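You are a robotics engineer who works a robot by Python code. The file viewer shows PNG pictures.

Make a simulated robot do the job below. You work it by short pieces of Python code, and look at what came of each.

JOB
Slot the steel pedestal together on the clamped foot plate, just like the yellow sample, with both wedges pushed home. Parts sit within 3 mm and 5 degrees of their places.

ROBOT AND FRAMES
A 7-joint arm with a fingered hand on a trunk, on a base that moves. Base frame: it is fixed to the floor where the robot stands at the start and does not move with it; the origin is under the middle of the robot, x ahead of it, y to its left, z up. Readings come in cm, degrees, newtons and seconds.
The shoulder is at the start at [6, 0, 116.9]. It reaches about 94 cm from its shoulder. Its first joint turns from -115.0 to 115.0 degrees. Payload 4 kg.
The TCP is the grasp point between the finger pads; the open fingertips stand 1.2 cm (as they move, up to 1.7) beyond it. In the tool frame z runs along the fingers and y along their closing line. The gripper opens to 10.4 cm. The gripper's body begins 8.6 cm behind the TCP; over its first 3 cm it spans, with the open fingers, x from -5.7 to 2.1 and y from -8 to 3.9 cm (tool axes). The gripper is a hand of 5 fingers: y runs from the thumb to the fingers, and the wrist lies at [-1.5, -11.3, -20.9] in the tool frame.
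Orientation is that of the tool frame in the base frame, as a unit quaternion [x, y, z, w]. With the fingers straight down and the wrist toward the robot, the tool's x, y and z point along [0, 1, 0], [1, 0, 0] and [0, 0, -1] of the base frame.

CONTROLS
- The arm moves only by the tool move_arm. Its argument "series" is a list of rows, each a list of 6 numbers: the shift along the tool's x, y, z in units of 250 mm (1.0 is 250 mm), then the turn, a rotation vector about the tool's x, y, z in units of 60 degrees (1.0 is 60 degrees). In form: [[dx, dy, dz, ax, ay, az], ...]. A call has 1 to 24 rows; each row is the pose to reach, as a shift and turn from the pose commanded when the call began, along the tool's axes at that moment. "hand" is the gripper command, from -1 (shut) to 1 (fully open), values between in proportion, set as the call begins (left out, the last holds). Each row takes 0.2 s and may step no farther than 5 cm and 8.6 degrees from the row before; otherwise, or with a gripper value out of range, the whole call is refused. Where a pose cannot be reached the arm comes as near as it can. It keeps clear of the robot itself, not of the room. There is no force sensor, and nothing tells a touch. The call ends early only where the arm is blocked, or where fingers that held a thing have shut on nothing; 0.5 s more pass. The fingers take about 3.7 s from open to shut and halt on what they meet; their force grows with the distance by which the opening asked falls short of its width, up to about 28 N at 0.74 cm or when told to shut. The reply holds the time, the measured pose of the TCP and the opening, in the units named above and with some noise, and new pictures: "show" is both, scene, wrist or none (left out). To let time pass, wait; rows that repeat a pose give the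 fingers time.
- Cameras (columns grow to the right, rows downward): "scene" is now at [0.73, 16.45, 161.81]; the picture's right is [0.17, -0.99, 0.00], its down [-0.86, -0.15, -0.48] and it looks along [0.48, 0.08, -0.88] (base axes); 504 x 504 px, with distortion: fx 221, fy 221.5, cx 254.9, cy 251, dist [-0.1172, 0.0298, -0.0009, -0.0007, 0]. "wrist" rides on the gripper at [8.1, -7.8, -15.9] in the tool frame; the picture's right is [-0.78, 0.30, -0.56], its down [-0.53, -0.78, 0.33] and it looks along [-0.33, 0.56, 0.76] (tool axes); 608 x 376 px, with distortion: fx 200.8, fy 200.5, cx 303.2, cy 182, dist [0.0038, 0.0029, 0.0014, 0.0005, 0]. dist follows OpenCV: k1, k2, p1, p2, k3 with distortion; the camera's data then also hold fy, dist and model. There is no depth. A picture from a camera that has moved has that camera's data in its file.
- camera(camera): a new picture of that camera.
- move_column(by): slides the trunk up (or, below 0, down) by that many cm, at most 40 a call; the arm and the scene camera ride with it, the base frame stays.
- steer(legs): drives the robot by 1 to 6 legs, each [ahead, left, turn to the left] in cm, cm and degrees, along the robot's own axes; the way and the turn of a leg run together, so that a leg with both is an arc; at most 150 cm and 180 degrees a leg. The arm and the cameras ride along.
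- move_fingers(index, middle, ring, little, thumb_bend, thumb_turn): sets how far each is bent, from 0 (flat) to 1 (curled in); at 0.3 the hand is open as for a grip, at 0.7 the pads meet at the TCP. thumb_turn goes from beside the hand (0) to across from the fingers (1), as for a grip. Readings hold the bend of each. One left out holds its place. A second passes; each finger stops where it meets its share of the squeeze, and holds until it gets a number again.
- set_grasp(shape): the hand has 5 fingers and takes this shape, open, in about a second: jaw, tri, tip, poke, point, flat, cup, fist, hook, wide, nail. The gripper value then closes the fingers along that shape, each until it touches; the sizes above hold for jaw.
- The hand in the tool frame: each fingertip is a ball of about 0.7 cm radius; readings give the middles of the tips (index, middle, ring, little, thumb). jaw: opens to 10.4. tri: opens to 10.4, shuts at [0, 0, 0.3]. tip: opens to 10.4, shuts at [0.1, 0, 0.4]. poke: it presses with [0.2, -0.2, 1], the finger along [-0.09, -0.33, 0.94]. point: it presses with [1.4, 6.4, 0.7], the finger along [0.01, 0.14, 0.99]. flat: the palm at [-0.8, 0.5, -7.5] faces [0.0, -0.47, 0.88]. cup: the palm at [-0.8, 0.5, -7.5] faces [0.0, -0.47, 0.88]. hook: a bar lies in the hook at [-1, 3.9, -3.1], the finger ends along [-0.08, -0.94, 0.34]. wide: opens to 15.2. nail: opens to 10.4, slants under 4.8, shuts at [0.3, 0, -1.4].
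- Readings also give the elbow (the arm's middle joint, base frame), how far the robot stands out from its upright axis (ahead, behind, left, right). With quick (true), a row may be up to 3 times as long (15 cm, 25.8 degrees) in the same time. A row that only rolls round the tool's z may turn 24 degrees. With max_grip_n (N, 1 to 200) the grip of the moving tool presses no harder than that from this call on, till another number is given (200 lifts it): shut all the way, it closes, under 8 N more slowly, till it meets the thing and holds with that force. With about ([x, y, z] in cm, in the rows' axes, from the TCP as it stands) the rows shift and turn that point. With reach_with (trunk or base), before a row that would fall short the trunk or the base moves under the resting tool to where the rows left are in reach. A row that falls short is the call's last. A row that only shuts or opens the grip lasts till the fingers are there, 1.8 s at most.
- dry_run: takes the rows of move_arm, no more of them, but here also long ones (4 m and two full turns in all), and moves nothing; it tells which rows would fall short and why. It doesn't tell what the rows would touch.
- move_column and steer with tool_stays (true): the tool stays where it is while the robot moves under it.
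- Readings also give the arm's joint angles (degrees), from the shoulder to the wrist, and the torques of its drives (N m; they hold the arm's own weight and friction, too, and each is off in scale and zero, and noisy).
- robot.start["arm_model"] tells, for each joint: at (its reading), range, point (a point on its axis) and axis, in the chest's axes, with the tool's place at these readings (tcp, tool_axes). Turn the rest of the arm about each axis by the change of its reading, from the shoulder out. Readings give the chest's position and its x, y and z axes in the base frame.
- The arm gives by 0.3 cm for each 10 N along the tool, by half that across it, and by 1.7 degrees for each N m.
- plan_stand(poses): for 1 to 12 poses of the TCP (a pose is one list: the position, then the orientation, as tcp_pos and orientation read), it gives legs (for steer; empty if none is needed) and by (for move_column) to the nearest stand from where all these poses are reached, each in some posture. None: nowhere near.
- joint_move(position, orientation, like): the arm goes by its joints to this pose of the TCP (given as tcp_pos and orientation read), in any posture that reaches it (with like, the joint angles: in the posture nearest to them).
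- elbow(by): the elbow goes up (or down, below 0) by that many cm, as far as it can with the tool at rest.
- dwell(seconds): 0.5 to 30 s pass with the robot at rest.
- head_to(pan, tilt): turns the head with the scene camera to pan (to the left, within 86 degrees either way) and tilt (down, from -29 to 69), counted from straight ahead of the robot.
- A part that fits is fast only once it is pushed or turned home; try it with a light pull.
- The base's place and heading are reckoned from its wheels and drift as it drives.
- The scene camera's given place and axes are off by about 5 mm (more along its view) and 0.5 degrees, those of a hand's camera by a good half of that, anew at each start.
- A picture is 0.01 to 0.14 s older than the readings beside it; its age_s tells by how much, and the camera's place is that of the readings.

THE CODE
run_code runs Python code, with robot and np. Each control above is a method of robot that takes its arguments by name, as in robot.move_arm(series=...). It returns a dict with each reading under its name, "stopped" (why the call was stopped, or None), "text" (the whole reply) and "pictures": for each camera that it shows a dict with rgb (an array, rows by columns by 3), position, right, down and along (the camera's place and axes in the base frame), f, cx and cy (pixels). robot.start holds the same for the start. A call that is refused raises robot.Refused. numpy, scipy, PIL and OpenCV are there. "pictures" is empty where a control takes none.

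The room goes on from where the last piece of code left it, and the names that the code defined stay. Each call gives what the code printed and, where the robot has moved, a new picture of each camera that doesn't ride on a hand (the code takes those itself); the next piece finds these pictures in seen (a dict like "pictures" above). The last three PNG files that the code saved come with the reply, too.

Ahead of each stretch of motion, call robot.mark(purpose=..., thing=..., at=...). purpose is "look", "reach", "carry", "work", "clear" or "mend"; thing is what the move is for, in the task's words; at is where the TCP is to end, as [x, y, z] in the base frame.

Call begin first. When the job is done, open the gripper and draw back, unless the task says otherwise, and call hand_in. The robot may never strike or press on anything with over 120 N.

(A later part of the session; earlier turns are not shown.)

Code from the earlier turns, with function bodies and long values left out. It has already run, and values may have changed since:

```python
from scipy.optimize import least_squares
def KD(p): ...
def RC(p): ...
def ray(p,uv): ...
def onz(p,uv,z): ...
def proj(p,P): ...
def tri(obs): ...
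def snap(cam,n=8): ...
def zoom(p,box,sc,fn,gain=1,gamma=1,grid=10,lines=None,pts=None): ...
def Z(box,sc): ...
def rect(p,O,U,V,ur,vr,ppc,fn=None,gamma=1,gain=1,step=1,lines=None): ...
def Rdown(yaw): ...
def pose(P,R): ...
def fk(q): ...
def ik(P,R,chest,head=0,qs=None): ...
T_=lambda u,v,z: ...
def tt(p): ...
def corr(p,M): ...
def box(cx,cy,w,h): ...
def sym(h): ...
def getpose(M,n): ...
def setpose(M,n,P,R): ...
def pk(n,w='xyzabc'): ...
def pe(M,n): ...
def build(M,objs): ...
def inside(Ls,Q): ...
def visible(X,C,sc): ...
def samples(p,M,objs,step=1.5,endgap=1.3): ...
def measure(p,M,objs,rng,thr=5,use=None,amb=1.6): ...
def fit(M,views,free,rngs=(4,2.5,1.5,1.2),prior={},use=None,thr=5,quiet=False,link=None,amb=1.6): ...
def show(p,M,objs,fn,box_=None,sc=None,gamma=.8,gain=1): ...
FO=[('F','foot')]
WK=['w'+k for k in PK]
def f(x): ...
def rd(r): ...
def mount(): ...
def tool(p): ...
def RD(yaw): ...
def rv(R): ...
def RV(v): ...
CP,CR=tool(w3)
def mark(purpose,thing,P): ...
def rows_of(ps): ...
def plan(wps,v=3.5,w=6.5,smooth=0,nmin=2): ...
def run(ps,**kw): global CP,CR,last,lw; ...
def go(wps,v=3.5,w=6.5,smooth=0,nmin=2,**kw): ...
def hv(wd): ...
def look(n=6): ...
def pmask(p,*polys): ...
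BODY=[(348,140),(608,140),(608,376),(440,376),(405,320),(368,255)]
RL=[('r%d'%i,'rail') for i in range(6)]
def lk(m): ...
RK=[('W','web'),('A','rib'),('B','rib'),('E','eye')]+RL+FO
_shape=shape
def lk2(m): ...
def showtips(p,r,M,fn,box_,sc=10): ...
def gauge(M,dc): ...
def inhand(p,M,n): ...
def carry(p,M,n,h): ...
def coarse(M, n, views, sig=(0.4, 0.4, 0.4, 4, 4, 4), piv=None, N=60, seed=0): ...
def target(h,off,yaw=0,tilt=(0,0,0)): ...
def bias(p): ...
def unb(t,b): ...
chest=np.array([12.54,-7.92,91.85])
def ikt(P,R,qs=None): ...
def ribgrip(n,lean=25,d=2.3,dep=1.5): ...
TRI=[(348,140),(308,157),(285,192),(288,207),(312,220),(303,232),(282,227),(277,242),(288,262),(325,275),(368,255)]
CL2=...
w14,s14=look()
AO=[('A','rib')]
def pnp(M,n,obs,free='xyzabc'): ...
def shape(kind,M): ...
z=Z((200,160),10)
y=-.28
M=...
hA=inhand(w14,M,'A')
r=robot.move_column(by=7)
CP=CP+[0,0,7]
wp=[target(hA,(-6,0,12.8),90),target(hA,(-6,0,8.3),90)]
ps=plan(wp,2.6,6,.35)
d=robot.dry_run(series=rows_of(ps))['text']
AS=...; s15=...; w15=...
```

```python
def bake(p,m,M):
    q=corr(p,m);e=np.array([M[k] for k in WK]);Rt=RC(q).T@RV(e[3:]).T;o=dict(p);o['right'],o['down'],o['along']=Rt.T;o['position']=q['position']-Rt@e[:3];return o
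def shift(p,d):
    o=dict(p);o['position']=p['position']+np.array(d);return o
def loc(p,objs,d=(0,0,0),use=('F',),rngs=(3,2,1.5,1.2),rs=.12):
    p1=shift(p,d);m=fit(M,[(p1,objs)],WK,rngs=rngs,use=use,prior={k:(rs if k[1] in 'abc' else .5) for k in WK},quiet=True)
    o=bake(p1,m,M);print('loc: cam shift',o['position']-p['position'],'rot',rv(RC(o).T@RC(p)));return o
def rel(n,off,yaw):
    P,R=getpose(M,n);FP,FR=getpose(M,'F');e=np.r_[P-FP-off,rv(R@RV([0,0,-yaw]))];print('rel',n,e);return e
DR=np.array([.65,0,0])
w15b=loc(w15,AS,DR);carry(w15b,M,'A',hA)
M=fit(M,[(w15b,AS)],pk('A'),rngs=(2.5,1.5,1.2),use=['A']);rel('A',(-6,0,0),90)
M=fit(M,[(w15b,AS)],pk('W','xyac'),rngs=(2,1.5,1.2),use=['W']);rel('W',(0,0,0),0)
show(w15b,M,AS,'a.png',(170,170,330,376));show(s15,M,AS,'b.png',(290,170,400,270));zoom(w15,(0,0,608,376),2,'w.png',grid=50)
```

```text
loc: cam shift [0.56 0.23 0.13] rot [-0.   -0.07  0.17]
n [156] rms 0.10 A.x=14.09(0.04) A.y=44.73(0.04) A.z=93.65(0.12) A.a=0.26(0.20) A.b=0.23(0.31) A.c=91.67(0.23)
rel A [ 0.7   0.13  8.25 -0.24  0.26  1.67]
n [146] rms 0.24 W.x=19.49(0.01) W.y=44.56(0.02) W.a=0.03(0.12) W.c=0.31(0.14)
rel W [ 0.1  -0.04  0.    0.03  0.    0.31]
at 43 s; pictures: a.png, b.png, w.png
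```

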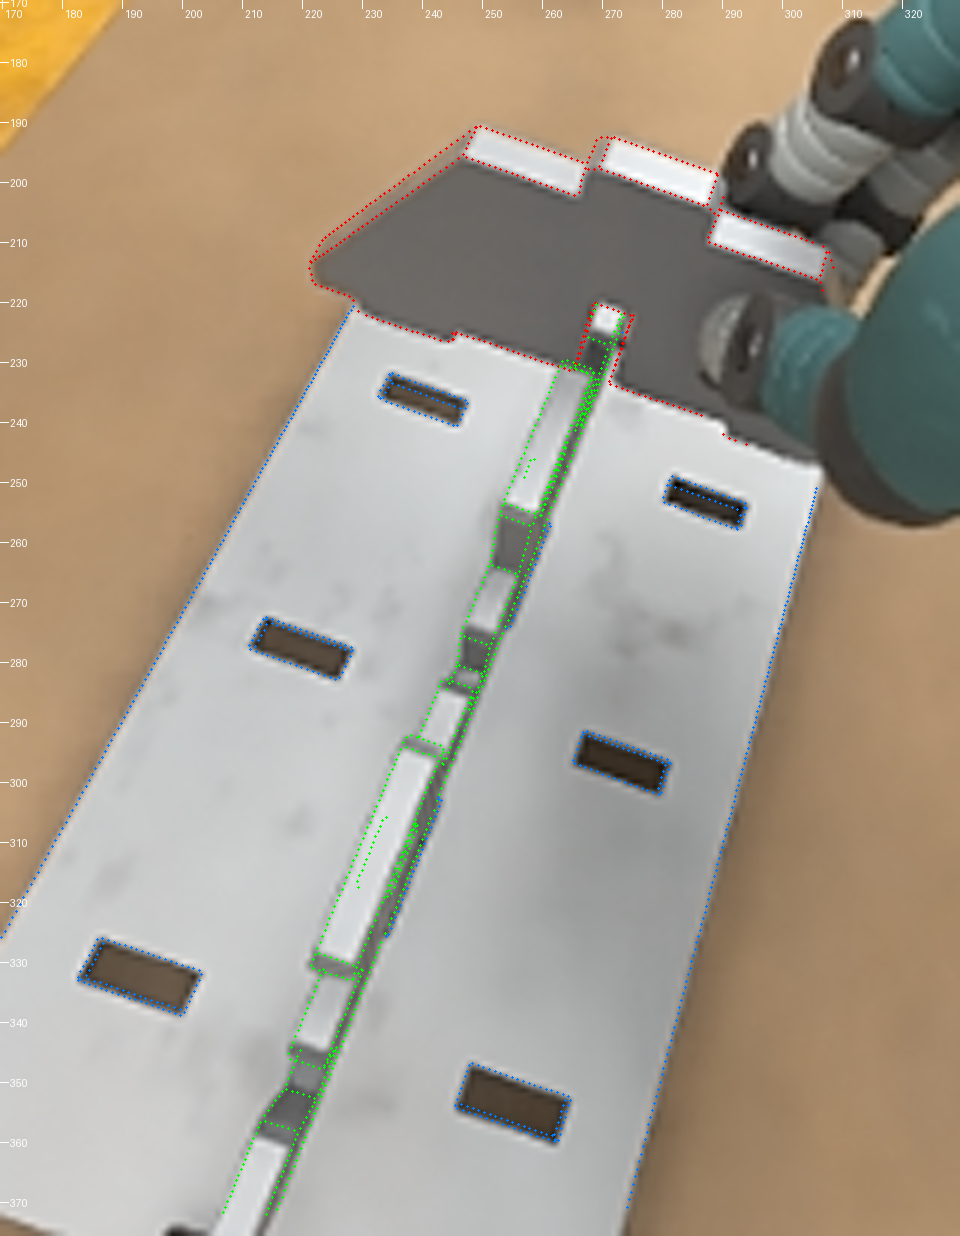

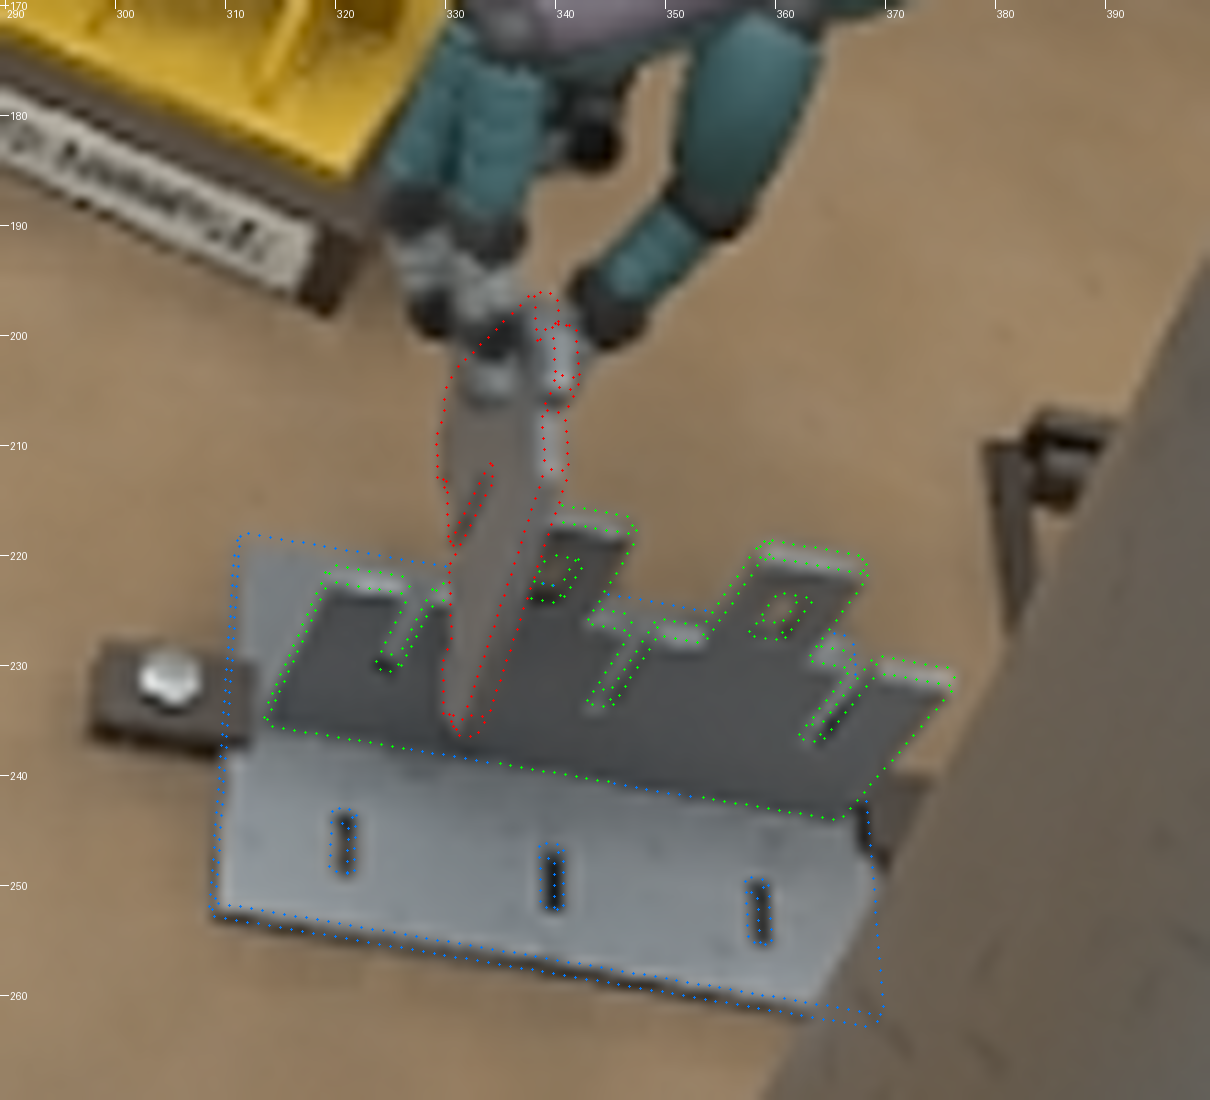

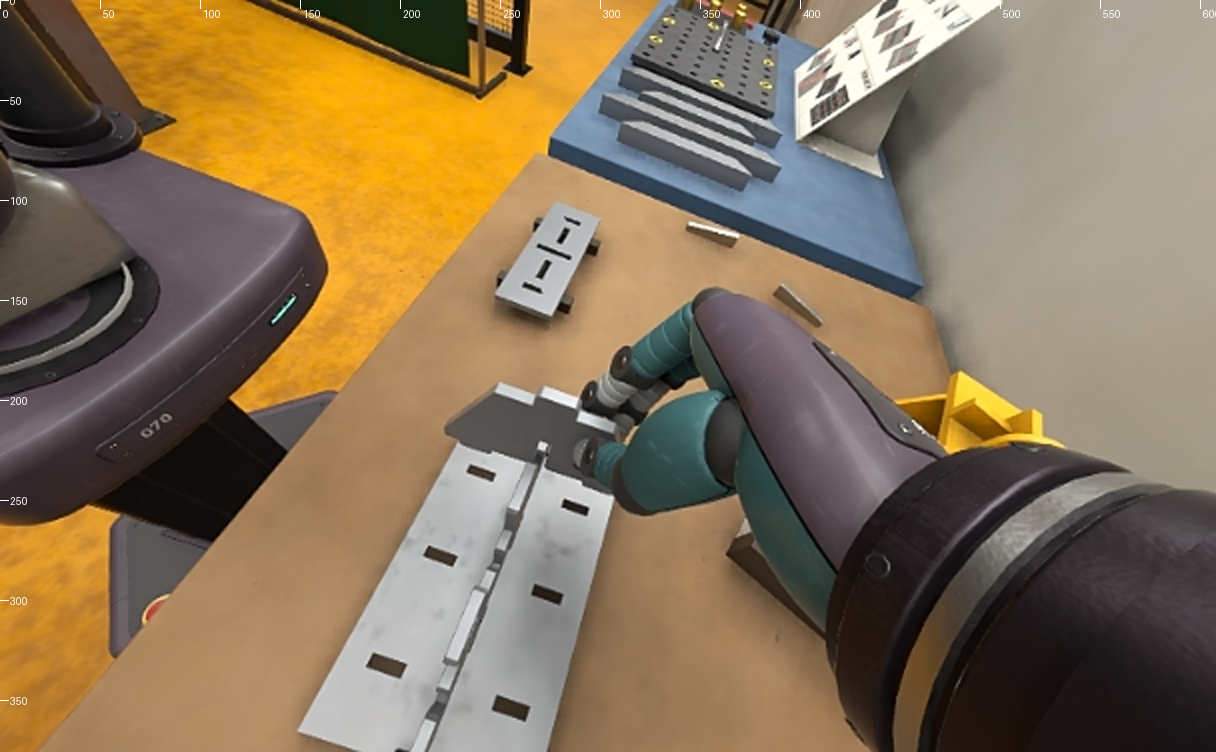

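```python
setpose(M,'W',pe(M,'F')[:3]+[.03,-.02,0],(0,0,0))
def corrected(n,off,yaw,g=1.,rotg=1.):
    P,R=getpose(M,n);Pt=pe(M,'F')[:3]+off;dR=RV(rotg*np.array(rv(RV([0,0,yaw])@R.T)));d=Pt-P;d[:2]*=g
    return P+d+dR@(TP-P)+(CP-TP),dR@CR
def meas(n,objs,h,mask,off,yaw,rngs=(2.5,1.5,1.2),use=('F',),bx=(190,150,340,310),co=False):
    global M,DR,TP,wb,sb
    w,sb=look();pmask(w,BODY,mask);wb=loc(w,objs,DR,use=use);DR=wb['position']-w['position'];carry(wb,M,n,h);TP=tool(wb)[0]
    if co: M=coarse(M,n,[(wb,objs)],piv=TP,sig=(.1,.1,.2,2,2,2))
    M=fit(M,[(wb,objs)],pk(n),rngs=rngs,use=[n]);rel(n,off,yaw);h2=inhand(wb,M,n);print('in hand',h2[0],'change',h2[0]-h[0],rv(h2[1]@h[1].T),'tq',last['joint torques'])
    show(wb,M,objs,'a.png',bx);return h2
TP=tool(w15b)[0];hA=inhand(w15b,M,'A');DR=w15b['position']-w15['position']
go([corrected('A',(-6,0,7.4),90)],v=.5)
hA=meas('A',AS,hA,CL2,(-6,0,0),90)
```

```text
t 44.5 cmd [12.84 46.61 98.54] err [-0.04  0.07 -0.02] rot err [0.2  0.37 0.02] w 0.02
loc: cam shift [0.6  0.15 0.06] rot [-0.01 -0.06  0.24]
n [157] rms 0.10 A.x=13.29(0.04) A.y=44.59(0.04) A.z=92.82(0.11) A.a=0.73(0.19) A.b=0.57(0.33) A.c=91.76(0.24)
rel A [-0.1  -0.01  7.42 -0.58  0.72  1.76]
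in hand [-0.06 -0.22  6.16] change [ 0.05 -0.02  0.02] [ 0.02  0.62 -1.49] tq [1.66, -16.66, 0.42, -7.02, 1.26, 1.05, 0.13]
at 45 s; pictures: scene, a.png
```

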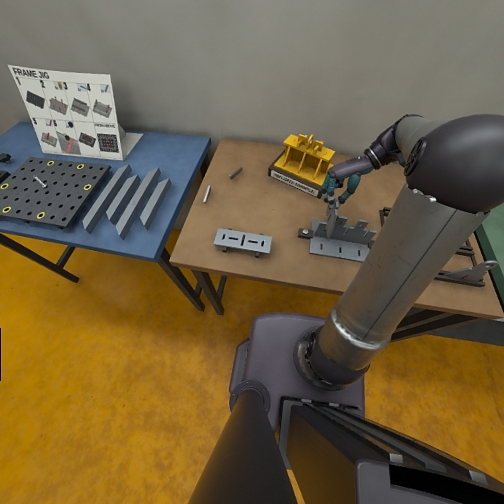

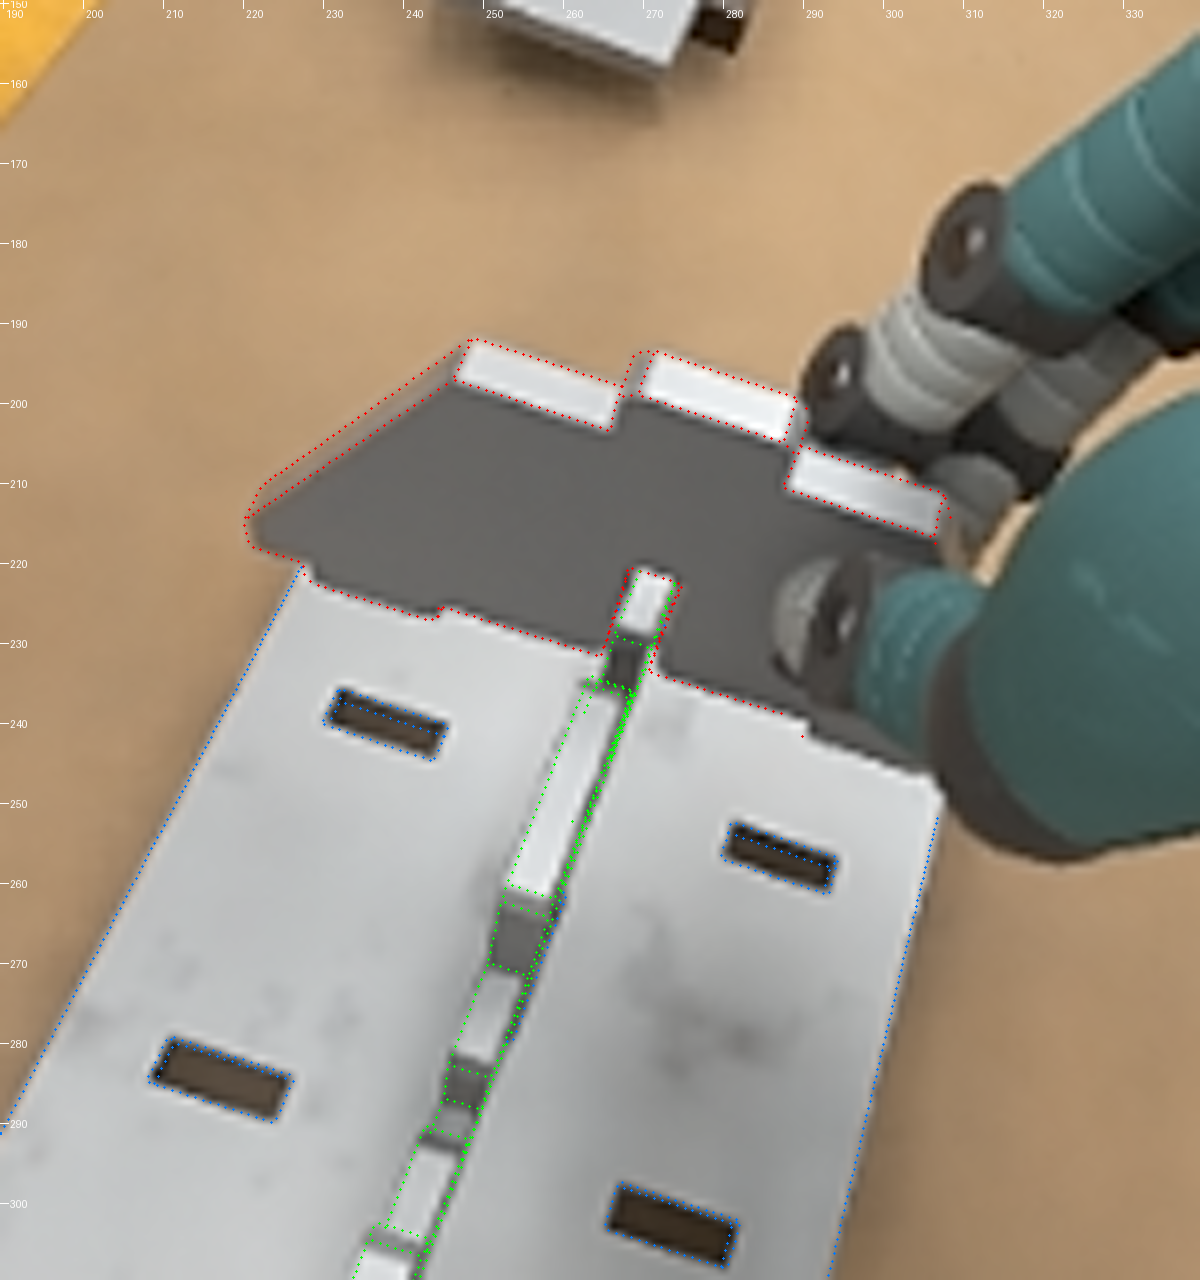

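```python
print(last['fingertips'])
t=corrected('A',(-5.98,0,7.2),90);go([t,(t[0]+[0,0,-3.3],t[1])],v=.8,w=1.5)
print(last['fingertips'])
hA=meas('A',AS,hA,CL2,(-6,0,0),90)
```

```text
[[0.99, 0.39, 0.38], [-1.02, 0.48, 0.41], [-2.5, -0.46, -6.62], [-3.72, -0.55, -7.09], [-0.1, -1.02, 0.32]]
t 46.5 cmd [12.95 46.56 95.05] err [ 0.05  0.05 -0.13] rot err [-0.17  0.04  0.15] w 0.02
[[0.99, 0.39, 0.38], [-1.02, 0.48, 0.41], [-2.5, -0.46, -6.62], [-3.72, -0.55, -7.09], [-0.1, -1.02, 0.32]]
loc: cam shift [0.52 0.23 0.12] rot [-0.01 -0.1   0.08]
n [153] rms 0.10 A.x=13.47(0.04) A.y=44.58(0.05) A.z=89.23(0.11) A.a=0.17(0.18) A.b=1.05(0.36) A.c=91.07(0.24)
rel A [ 0.08 -0.02  3.83 -1.06  0.16  1.07]
in hand [-0.01 -0.21  6.2 ] change [0.04 0.01 0.04] [-0.06  0.74 -1.18] tq [1.38, -15.75, 0.72, -6.78, 1.12, 0.97, 0.05]
at 46 s; pictures: scene, a.png
```

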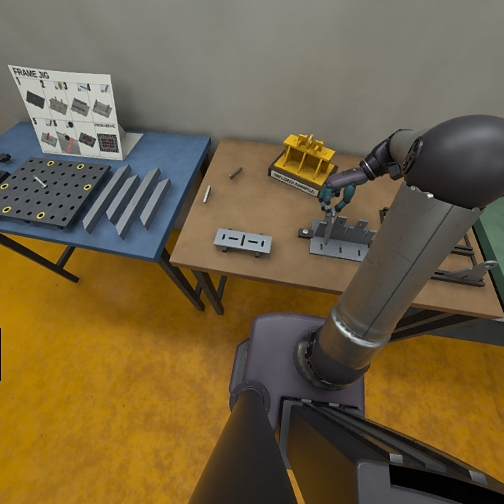

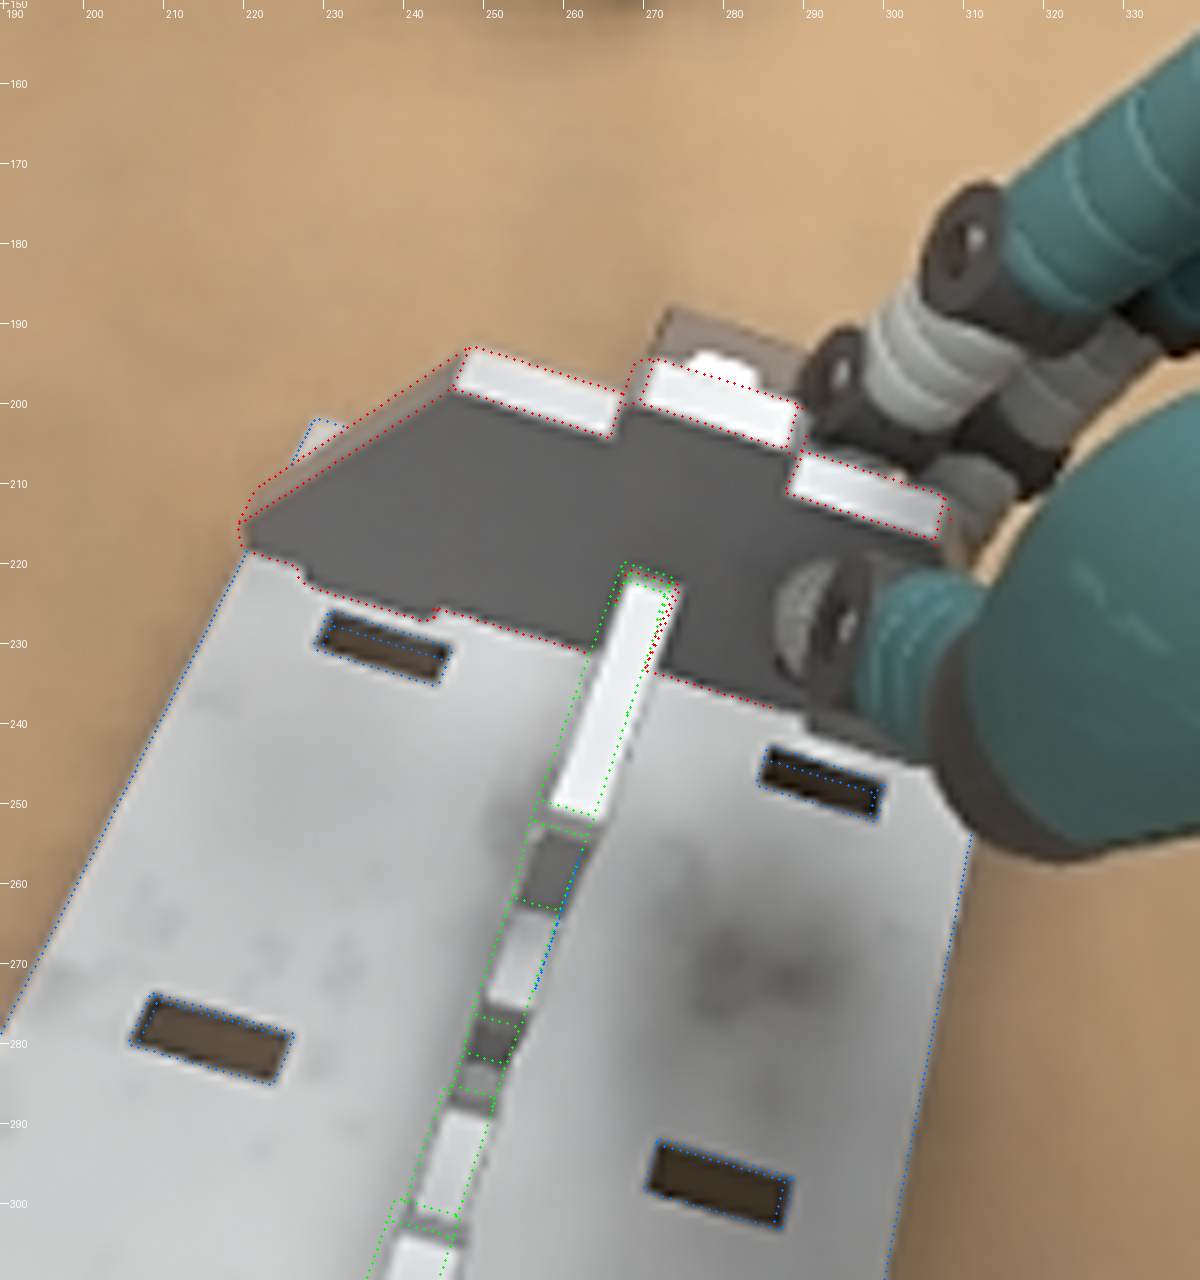

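```python
m=fit(M,[(wb,AS)],pk('W','xya'),rngs=(2,1.5,1.2),use=['W']);print(pe(m,'W')-pe(M,'F'))
t=corrected('A',(-5.97,0,3.75),89.8);go([t,(t[0]+[0,0,-2.65],t[1])],v=.55,w=1.5)
print(last['fingertips'])
hA=meas('A',AS,hA,CL2,(-6,0,0),90)
```

```text
n [188] rms 0.27 W.x=19.48(0.01) W.y=44.72(0.03) W.a=0.35(0.16)
[0.09 0.12 0.   0.35 0.   0.  ]
t 48.3 cmd [12.93 46.47 92.36] err [ 0.08 -0.07  0.12] rot err [ 0.01 -0.12 -0.13] w 0.02
[[0.99, 0.39, 0.38], [-1.09, 0.57, 0.39], [-2.5, -0.46, -6.62], [-3.72, -0.55, -7.09], [-0.1, -1.02, 0.32]]
loc: cam shift [ 0.42  0.27 -0.03] rot [-0.02 -0.08  0.13]
n [155] rms 0.10 A.x=13.34(0.04) A.y=44.54(0.04) A.z=86.59(0.10) A.a=0.22(0.17) A.b=-0.23(0.32) A.c=90.19(0.23)
rel A [-0.05 -0.06  1.19  0.23  0.22  0.19]
in hand [-0.03 -0.21  6.21] change [-0.02  0.    0.01] [-0.12 -0.01 -0.71] tq [1.54, -15.86, 0.96, -6.33, 1.17, 1.06, 0.08]
at 48 s; pictures: scene, a.png
```

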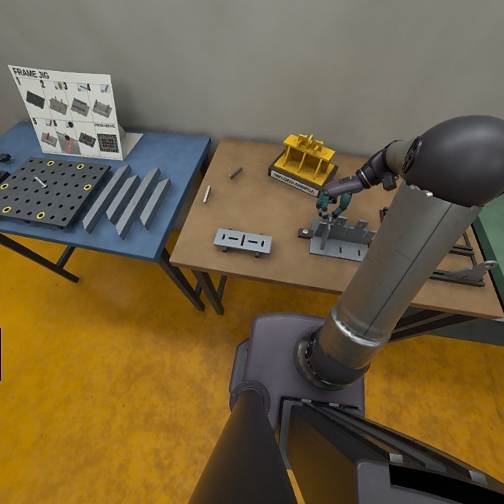

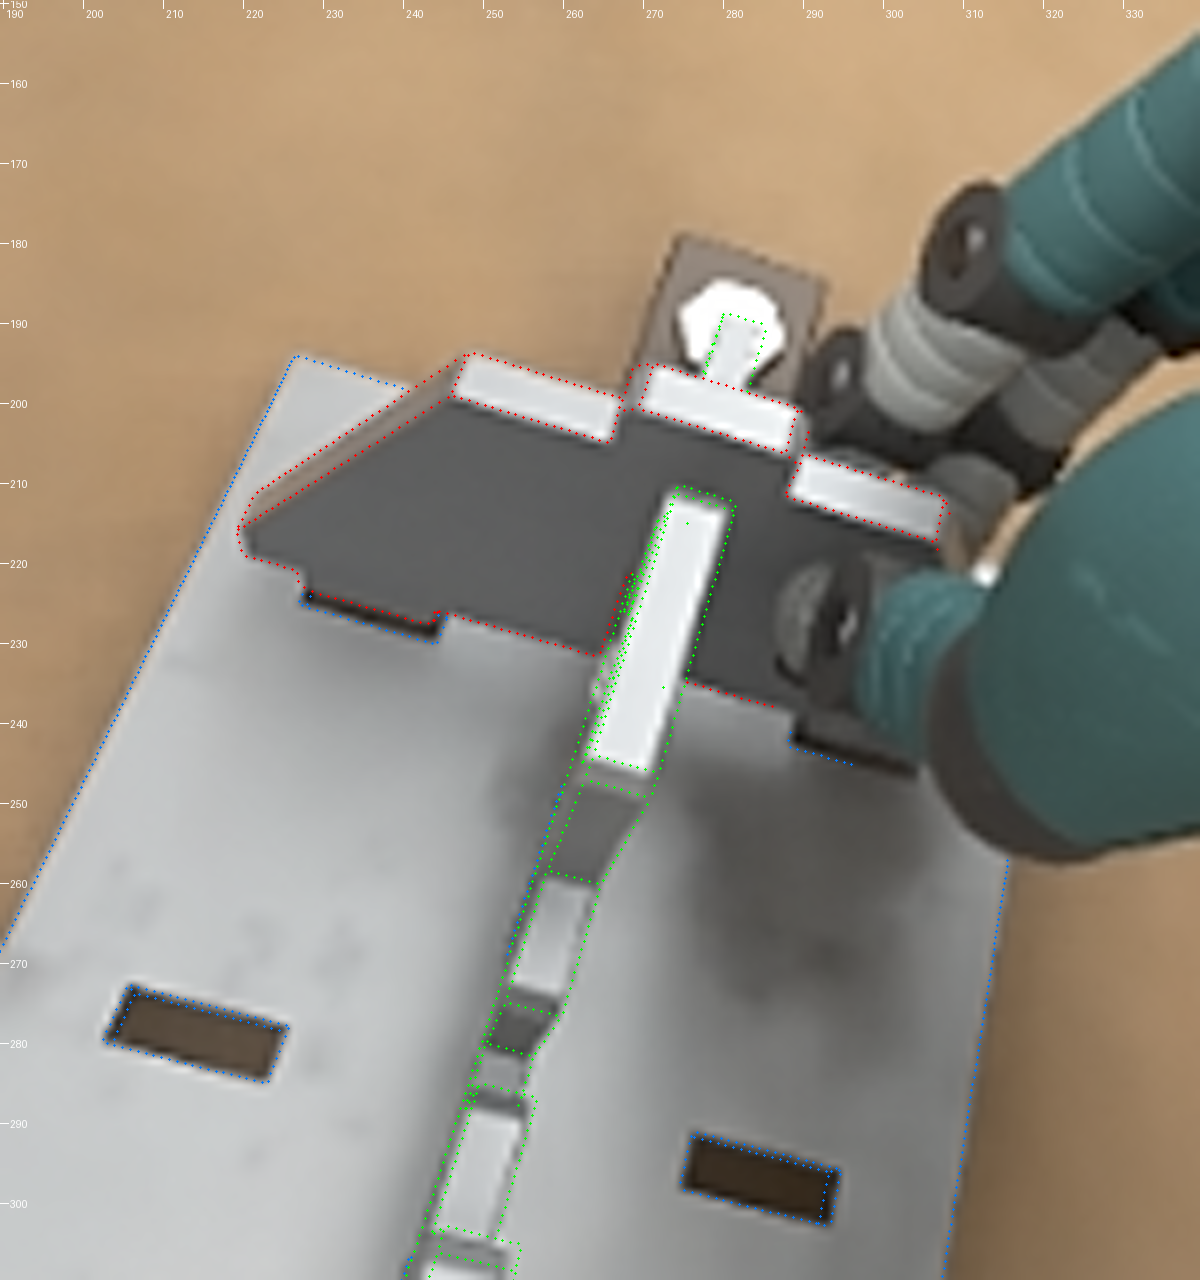

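```python
t=corrected('A',(-6,0,1.0),89.9,g=.8);run([t]+[(t[0]+[0,0,-z],t[1]) for z in(.2,.4,.65,.9,1.1,1.2)])
print(last['fingertips'])
hA=meas('A',AS,hA,CL2,(-6,0,0),90)
```

```text
t 49.9 cmd [12.95 46.53 90.96] err [ 0.15 -0.07  0.17] rot err [0.13 0.18 0.06] w 0.02
[[1.0, 0.42, 0.39], [-1.09, 0.57, 0.39], [-2.5, -0.46, -6.62], [-3.72, -0.55, -7.09], [-0.1, -1.02, 0.32]]
loc: cam shift [0.39 0.29 0.07] rot [-0.01 -0.1   0.18]
n [136] rms 0.09 A.x=13.40(0.04) A.y=44.54(0.04) A.z=85.42(0.11) A.a=0.50(0.21) A.b=0.17(0.32) A.c=90.16(0.26)
rel A [ 0.01 -0.06  0.02 -0.17  0.5   0.16]
in hand [ 0.07 -0.21  6.15] change [ 0.1  -0.   -0.06] [-0.18  0.32 -0.08] tq [2.26, -14.18, 0.45, -6.55, 0.69, 0.08, -0.18]
at 50 s; pictures: scene, a.png
```

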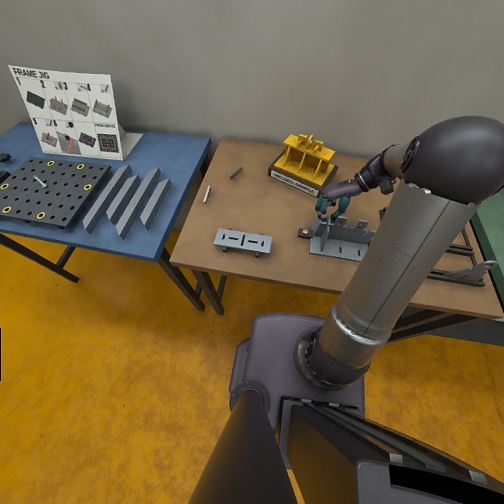

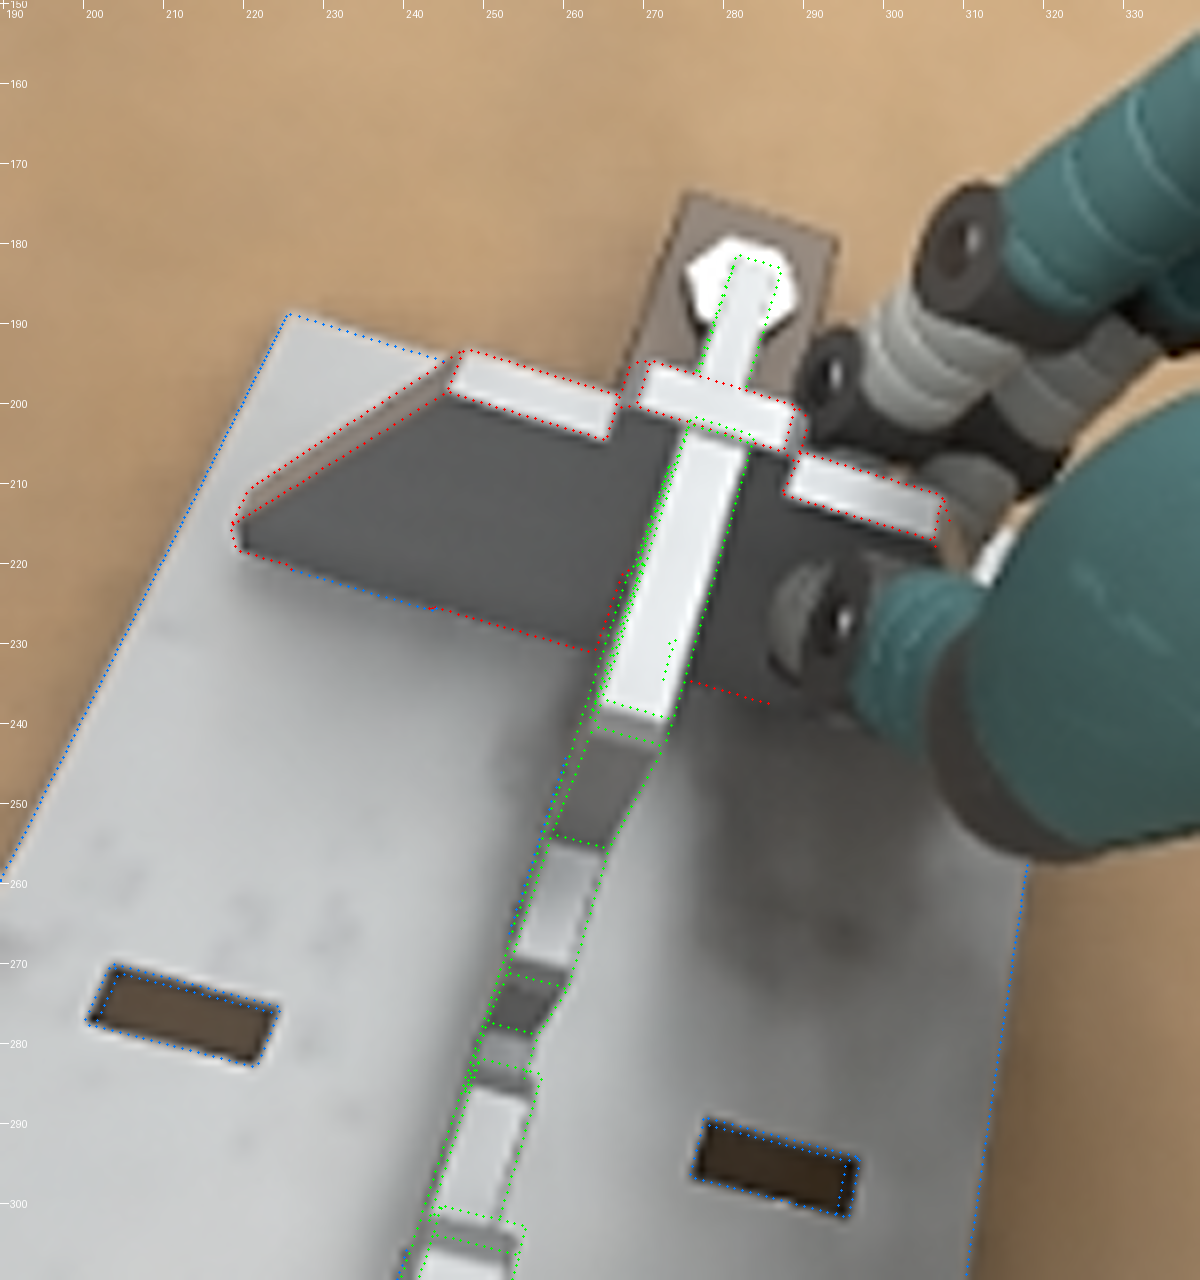

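```python
BI90=(TP-CP,tool(wb)[1]@CR.T);DR90=DR.copy();print(BI90[0])
setpose(M,'A',pe(M,'F')[:3]+[-6,0,0],(0,0,90))
mark('clear','first rib',CP+[0,2,9])
run([(CP,CR)],hand=hv(2.6))
GE=ribgrip('E',18,2.35,1.7)
b0=(np.array([.1,-.05,-.1]),RV([.25,.05,-.15]))
pre=unb((GE[0]+[2,0,8.6],GE[1]),b0)
ps=plan([(CP+[0,2.5,10],CR),(pre[0]+[-8,0,1.5],pre[1]),pre],3.3,7,.6);print(len(ps),robot.dry_run(series=rows_of(ps))['text'][:60])
mark('reach','eye rib',GE[0])
run(ps);print(last['fingertips'],last['joint angles'])
w16,s16=look();pmask(w16,BODY,TRI)
m=fit(M,[(w16,RK)],pk('E','xyzc'),rngs=(3,2,1.5,1.2),use=['E']);print(pe(M,'E'))
show(w16,m,RK,'a.png',(60,40,400,300))
```

```text
[0.56 0.19 0.22]
t 51.5 cmd [12.95 46.53 90.96] err [ 0.11  0.01 -0.07] rot err [0.05 0.17 0.16] w 2.56
21 every row is in reach
fingertips at the last pose, as now be
t 57.0 cmd [62.09 37.72 99.68] err [ 0.18  0.12 -0.21] rot err [ 0.11  0.01 -0.03] w 2.55
[[0.87, 1.94, 0.37], [-0.92, 2.03, 0.34], [-2.5, -0.71, -5.45], [-3.67, -0.67, -6.2], [-0.03, -2.04, 0.27]] [58.3, 45.8, -31.5, 56.3, 61.0, 94.7, -78.1]
n [99] rms 0.20 E.x=57.80(0.04) E.y=37.96(0.08) E.z=84.56(0.22) E.c=0.06(0.36)
[57.75 37.62 85.39  0.02  0.    0.23]
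at 57 s; pictures: scene, a.png
```

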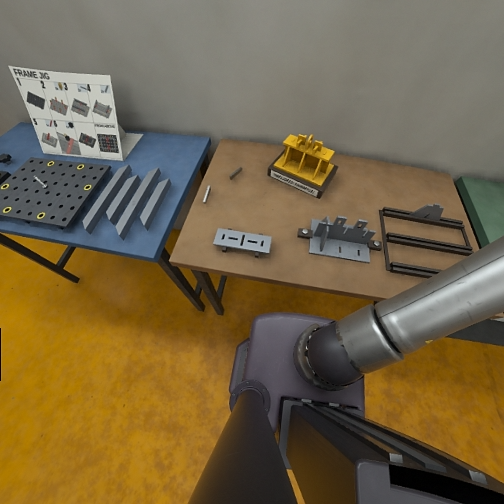

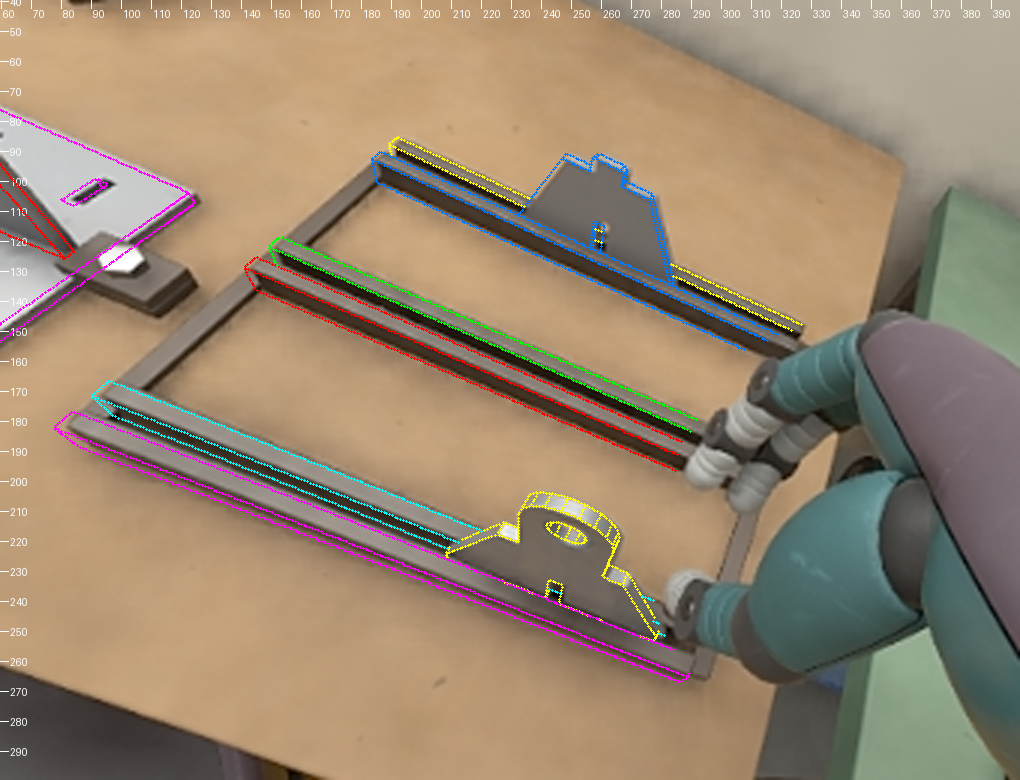

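```python
RN=[n for n,_ in RL]
w16b=loc(w16,RK,(-.2,0,0),use=RN+['F','B'])
M=fit(M,[(w16b,RK)],pk('E','xy')+['er','eh','ei'],rngs=(3,2,1.5,1.2),use=['E'])
m=fit(M,[(w16b,RK)],pk('E','xyz')+['er','eh','ei','rT'],rngs=(1.5,1.2),use=['E'])
show(w16b,M,RK,'a.png',(190,180,300,270));print(bias(w16b)[0])
```

```text
loc: cam shift [-0.14 -0.1   0.12] rot [-0.15 -0.02  0.11]
n [102] rms 0.15 E.x=57.77(0.02) E.y=37.59(0.02) er=1.90(0.03) eh=3.12(0.06) ei=0.95(0.08)
n [103] rms 0.15 E.x=57.79(0.04) E.y=37.52(0.17) E.z=85.59(0.54) er=1.88(0.05) eh=3.11(0.08) ei=0.91(0.08) rT=2.77(0.07)
[ 0.03 -0.02 -0.11]
at 57 s; pictures: a.png
```

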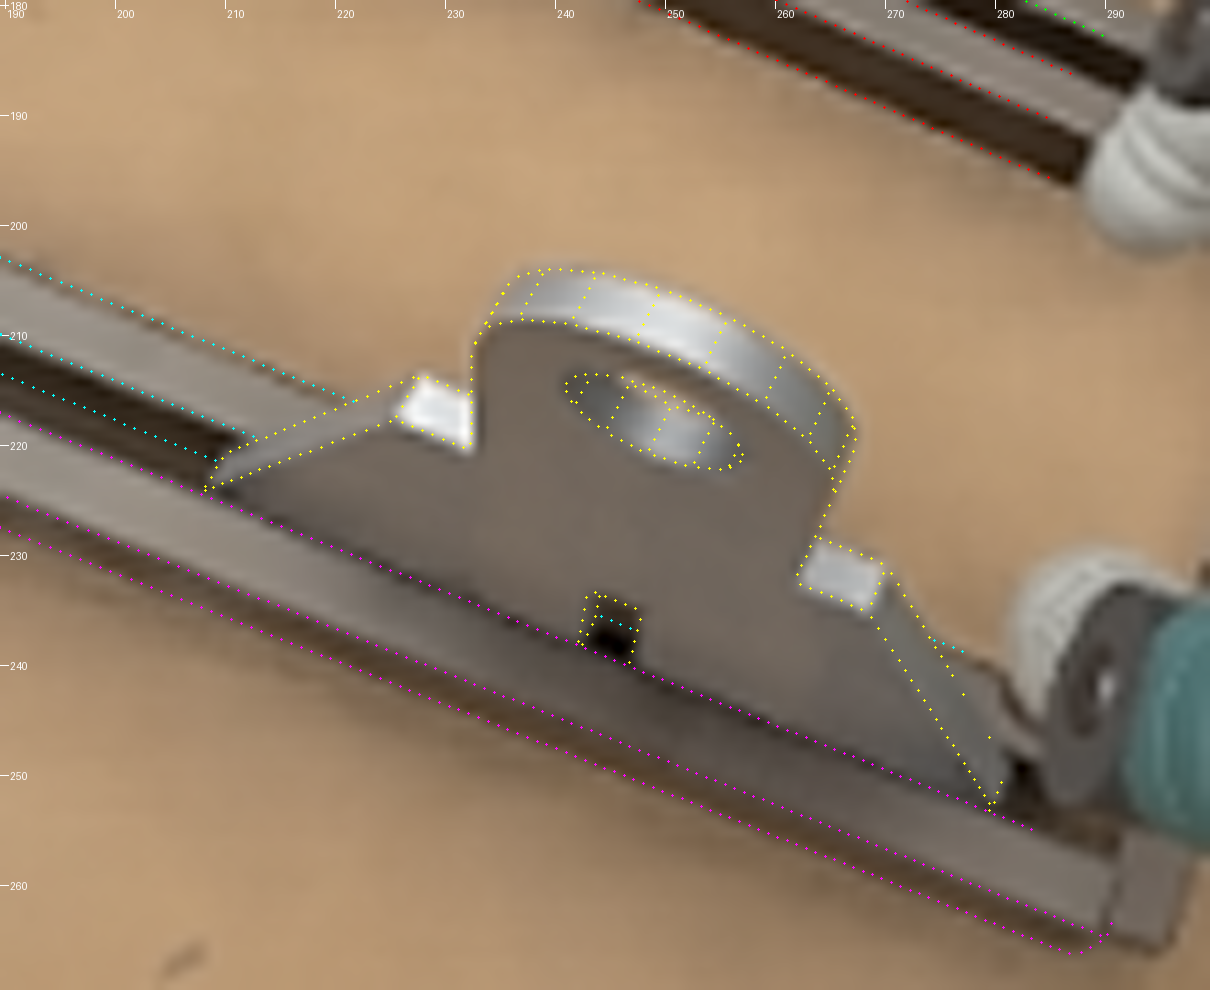

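```python
GE=ribgrip('E',18,2.3,1.7);GE=unb((GE[0]+[0,.1,0],GE[1]),bias(w16b))
go([GE],v=2.2)
run([(CP,CR)],hand=-1);print(last['fingertips'])
w=shift(lw,w16b['position']-w16['position']);hE=inhand(w,M,'E');print(hE[0])
mark('carry','eye rib',target(hE,(0,0,0),90)[0])
go([(CP+[0,0,4],CR),(CP+[-4,1,11],CR)],v=2,smooth=.5);print(last['fingertips'])
CL3=[(348,140),(303,168),(303,180),(312,195),(309,211),(309,219),(284,216),(282,232),(290,241),(320,258),(368,250)]
w17,s17=look();pmask(w17,BODY,CL3);carry(w17,M,'E',hE);EO=[('E','eye')]
M=coarse(M,'E',[(w17,EO)],piv=tool(w17)[0],sig=(.2,.2,.3,4,4,3))
M=fit(M,[(w17,EO)],pk('E'),rngs=(2,1.5,1.2));hE=inhand(w17,M,'E');print(hE[0])
show(w17,M,EO,'a.png',(200,150,330,270))
```

```text
t 58.7 cmd [60.14 37.75 91.09] err [ 0.09  0.12 -0.12] rot err [-0.15  0.03  0.31] w 2.55
t 60.5 cmd [60.14 37.75 91.09] err [ 0.   -0.01 -0.2 ] rot err [0.18 0.29 0.  ] w 0.0
[[0.91, 0.5, 0.42], [-0.85, 0.52, 0.23], [-2.41, -0.73, -6.04], [-3.57, -0.89, -6.65], [-0.02, -0.87, 0.23]]
[ 0.34 -0.09  6.03]
t 62.9 cmd [ 56.14  38.75 102.09] err [ 0.27 -0.18 -0.2 ] rot err [ 0.3  -0.03  0.01] w 0.0
[[0.81, 0.56, 0.38], [-0.77, 0.54, 0.26], [-2.57, -0.48, -6.53], [-3.67, -0.62, -7.0], [-0.14, -0.88, 0.33]]
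coarse [-0.12  0.18  0.04 -2.94 -5.47  1.13] [-153, -153, -153, -153, -153]
n [208] rms 0.17 E.x=54.64(0.02) E.y=38.35(0.02) E.z=96.22(0.06) E.a=-2.67(0.13) E.b=-5.61(0.12) E.c=1.74(0.22)
[-0.07 -0.26  5.94]
at 63 s; pictures: scene, a.png
```

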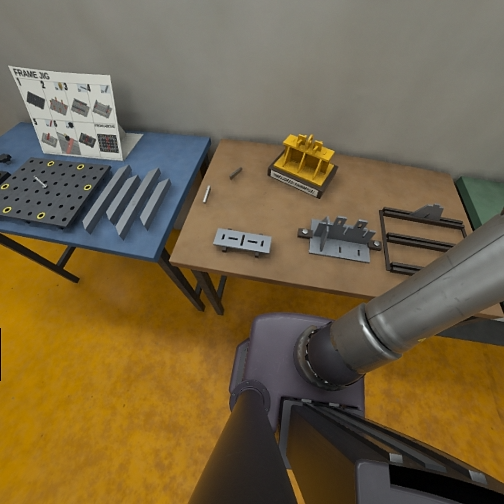

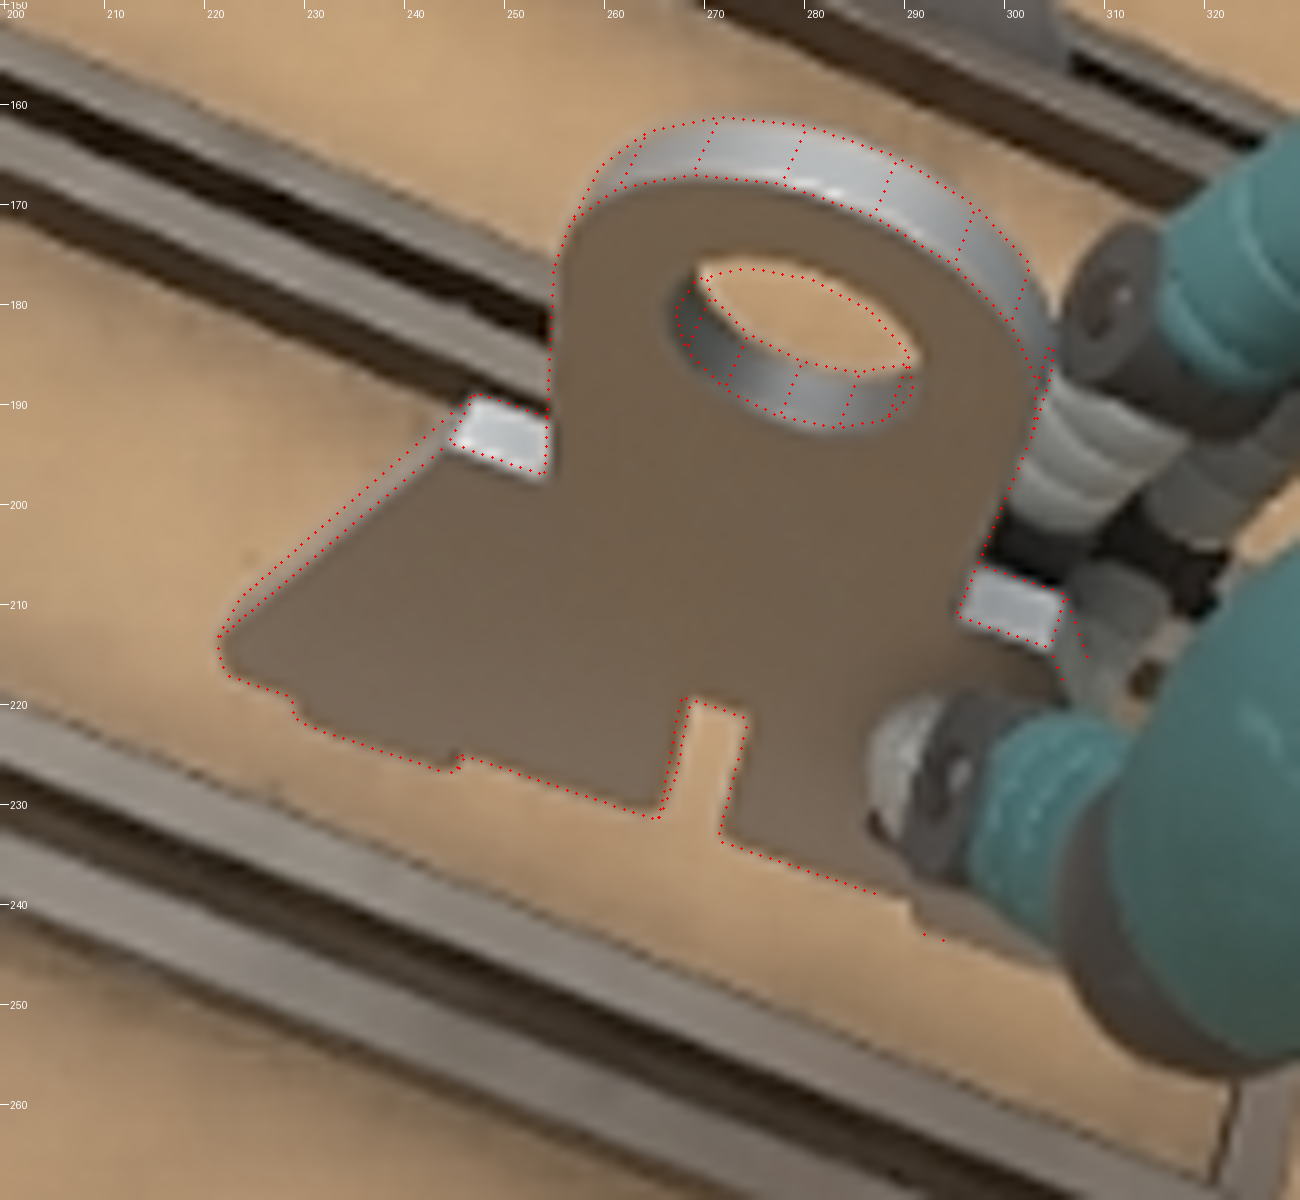

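```python
M.update(ei=1.02,er=1.85)
M=fit(M,[(w17,EO)],pk('E')+['er','ei','eh'],rngs=(1.5,1.2));hE=inhand(w17,M,'E');print(hE[0])
B90=(np.array([.55,.22,.03]),RV([.08,.08,.15]))
wp=[unb(target(hE,(10,-1,12.8),66),B90),unb(target(hE,(0,0,12.8),90),B90),unb(target(hE,(0,0,7.7),90),B90)]
for t in wp: print(t[0],ikt(*t))
ps=plan(wp,2.6,6,.2);d=robot.dry_run(series=rows_of(ps))['text'];print(len(ps),d[:300])
if d.startswith('every'):
    run(ps);print(last['joint angles'],last['fingertips'])
    AS=[('E','eye'),('A','rib'),('W','web')]+FO;DR=np.array([.5,.22,.07])
    hE=meas('E',AS,hE,CL3,(0,0,0),90,co=True)
```

```text
n [219] rms 0.11 E.x=54.63(0.02) E.y=38.37(0.03) E.z=96.21(0.08) E.a=-2.39(0.18) E.b=-5.52(0.13) E.c=1.87(0.20) er=1.89(0.01) ei=1.04(0.01) eh=3.21(0.03)
[-0.06 -0.24  5.95]
[ 29.86  45.47 103.65] (array([ 39.,  28.,   1.,  76.,  35., 105., -93.]), np.float64(0.0))
[ 18.92  46.7  103.65] (array([ 21.,  27.,   1.,  76.,  32., 108., -98.]), np.float64(0.0))
[18.92 46.7  98.55] (array([  21.,   30.,    1.,   81.,   31.,  102., -102.]), np.float64(0.0))
19 every row is in reach
fingertips at the last pose, as now bent (base frame): [[45.0, 20.5, 98.5], [46.1, 21.5, 97.9], [50.0, 23.6, 103.4], [51.0, 24.5, 103.4], [46.6, 20.1, 98.1]]
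t 67.9 cmd [18.92 46.7  98.55] err [ 0.06 -0.08  0.2 ] rot err [ 0.07  0.27 -0.34] w 0.0
[14.3, 29.9, -10.1, 81.3, 34.7, 104.3, -105.8] [[0.81, 0.56, 0.38], [-1.0, 0.65, 0.28], [-2.52, -0.4, -6.61], [-3.65, -0.62, -7.08], [-0.06, -0.94, 0.17]]
loc: cam shift [0.59 0.25 0.  ] rot [ 0.   -0.04  0.16]
coarse [-0.02  0.08 -0.06  0.51  1.01  2.68] [-167, -166, -166, -166, -166]
n [200] rms 0.12 E.x=19.48(0.02) E.y=44.63(0.02) E.z=93.20(0.05) E.a=1.17(0.12) E.b=-0.40(0.13) E.c=92.56(0.21)
rel E [0.09 0.03 7.8  0.38 1.18 2.56]
in hand [-0.19 -0.25  5.97] change [-0.12 -0.01  0.02] [ 0.21 -0.22 -3.08] tq [1.86, -17.76, 0.24, -6.95, 1.04, 1.32, 0.1]
at 68 s; pictures: scene, a.png
```

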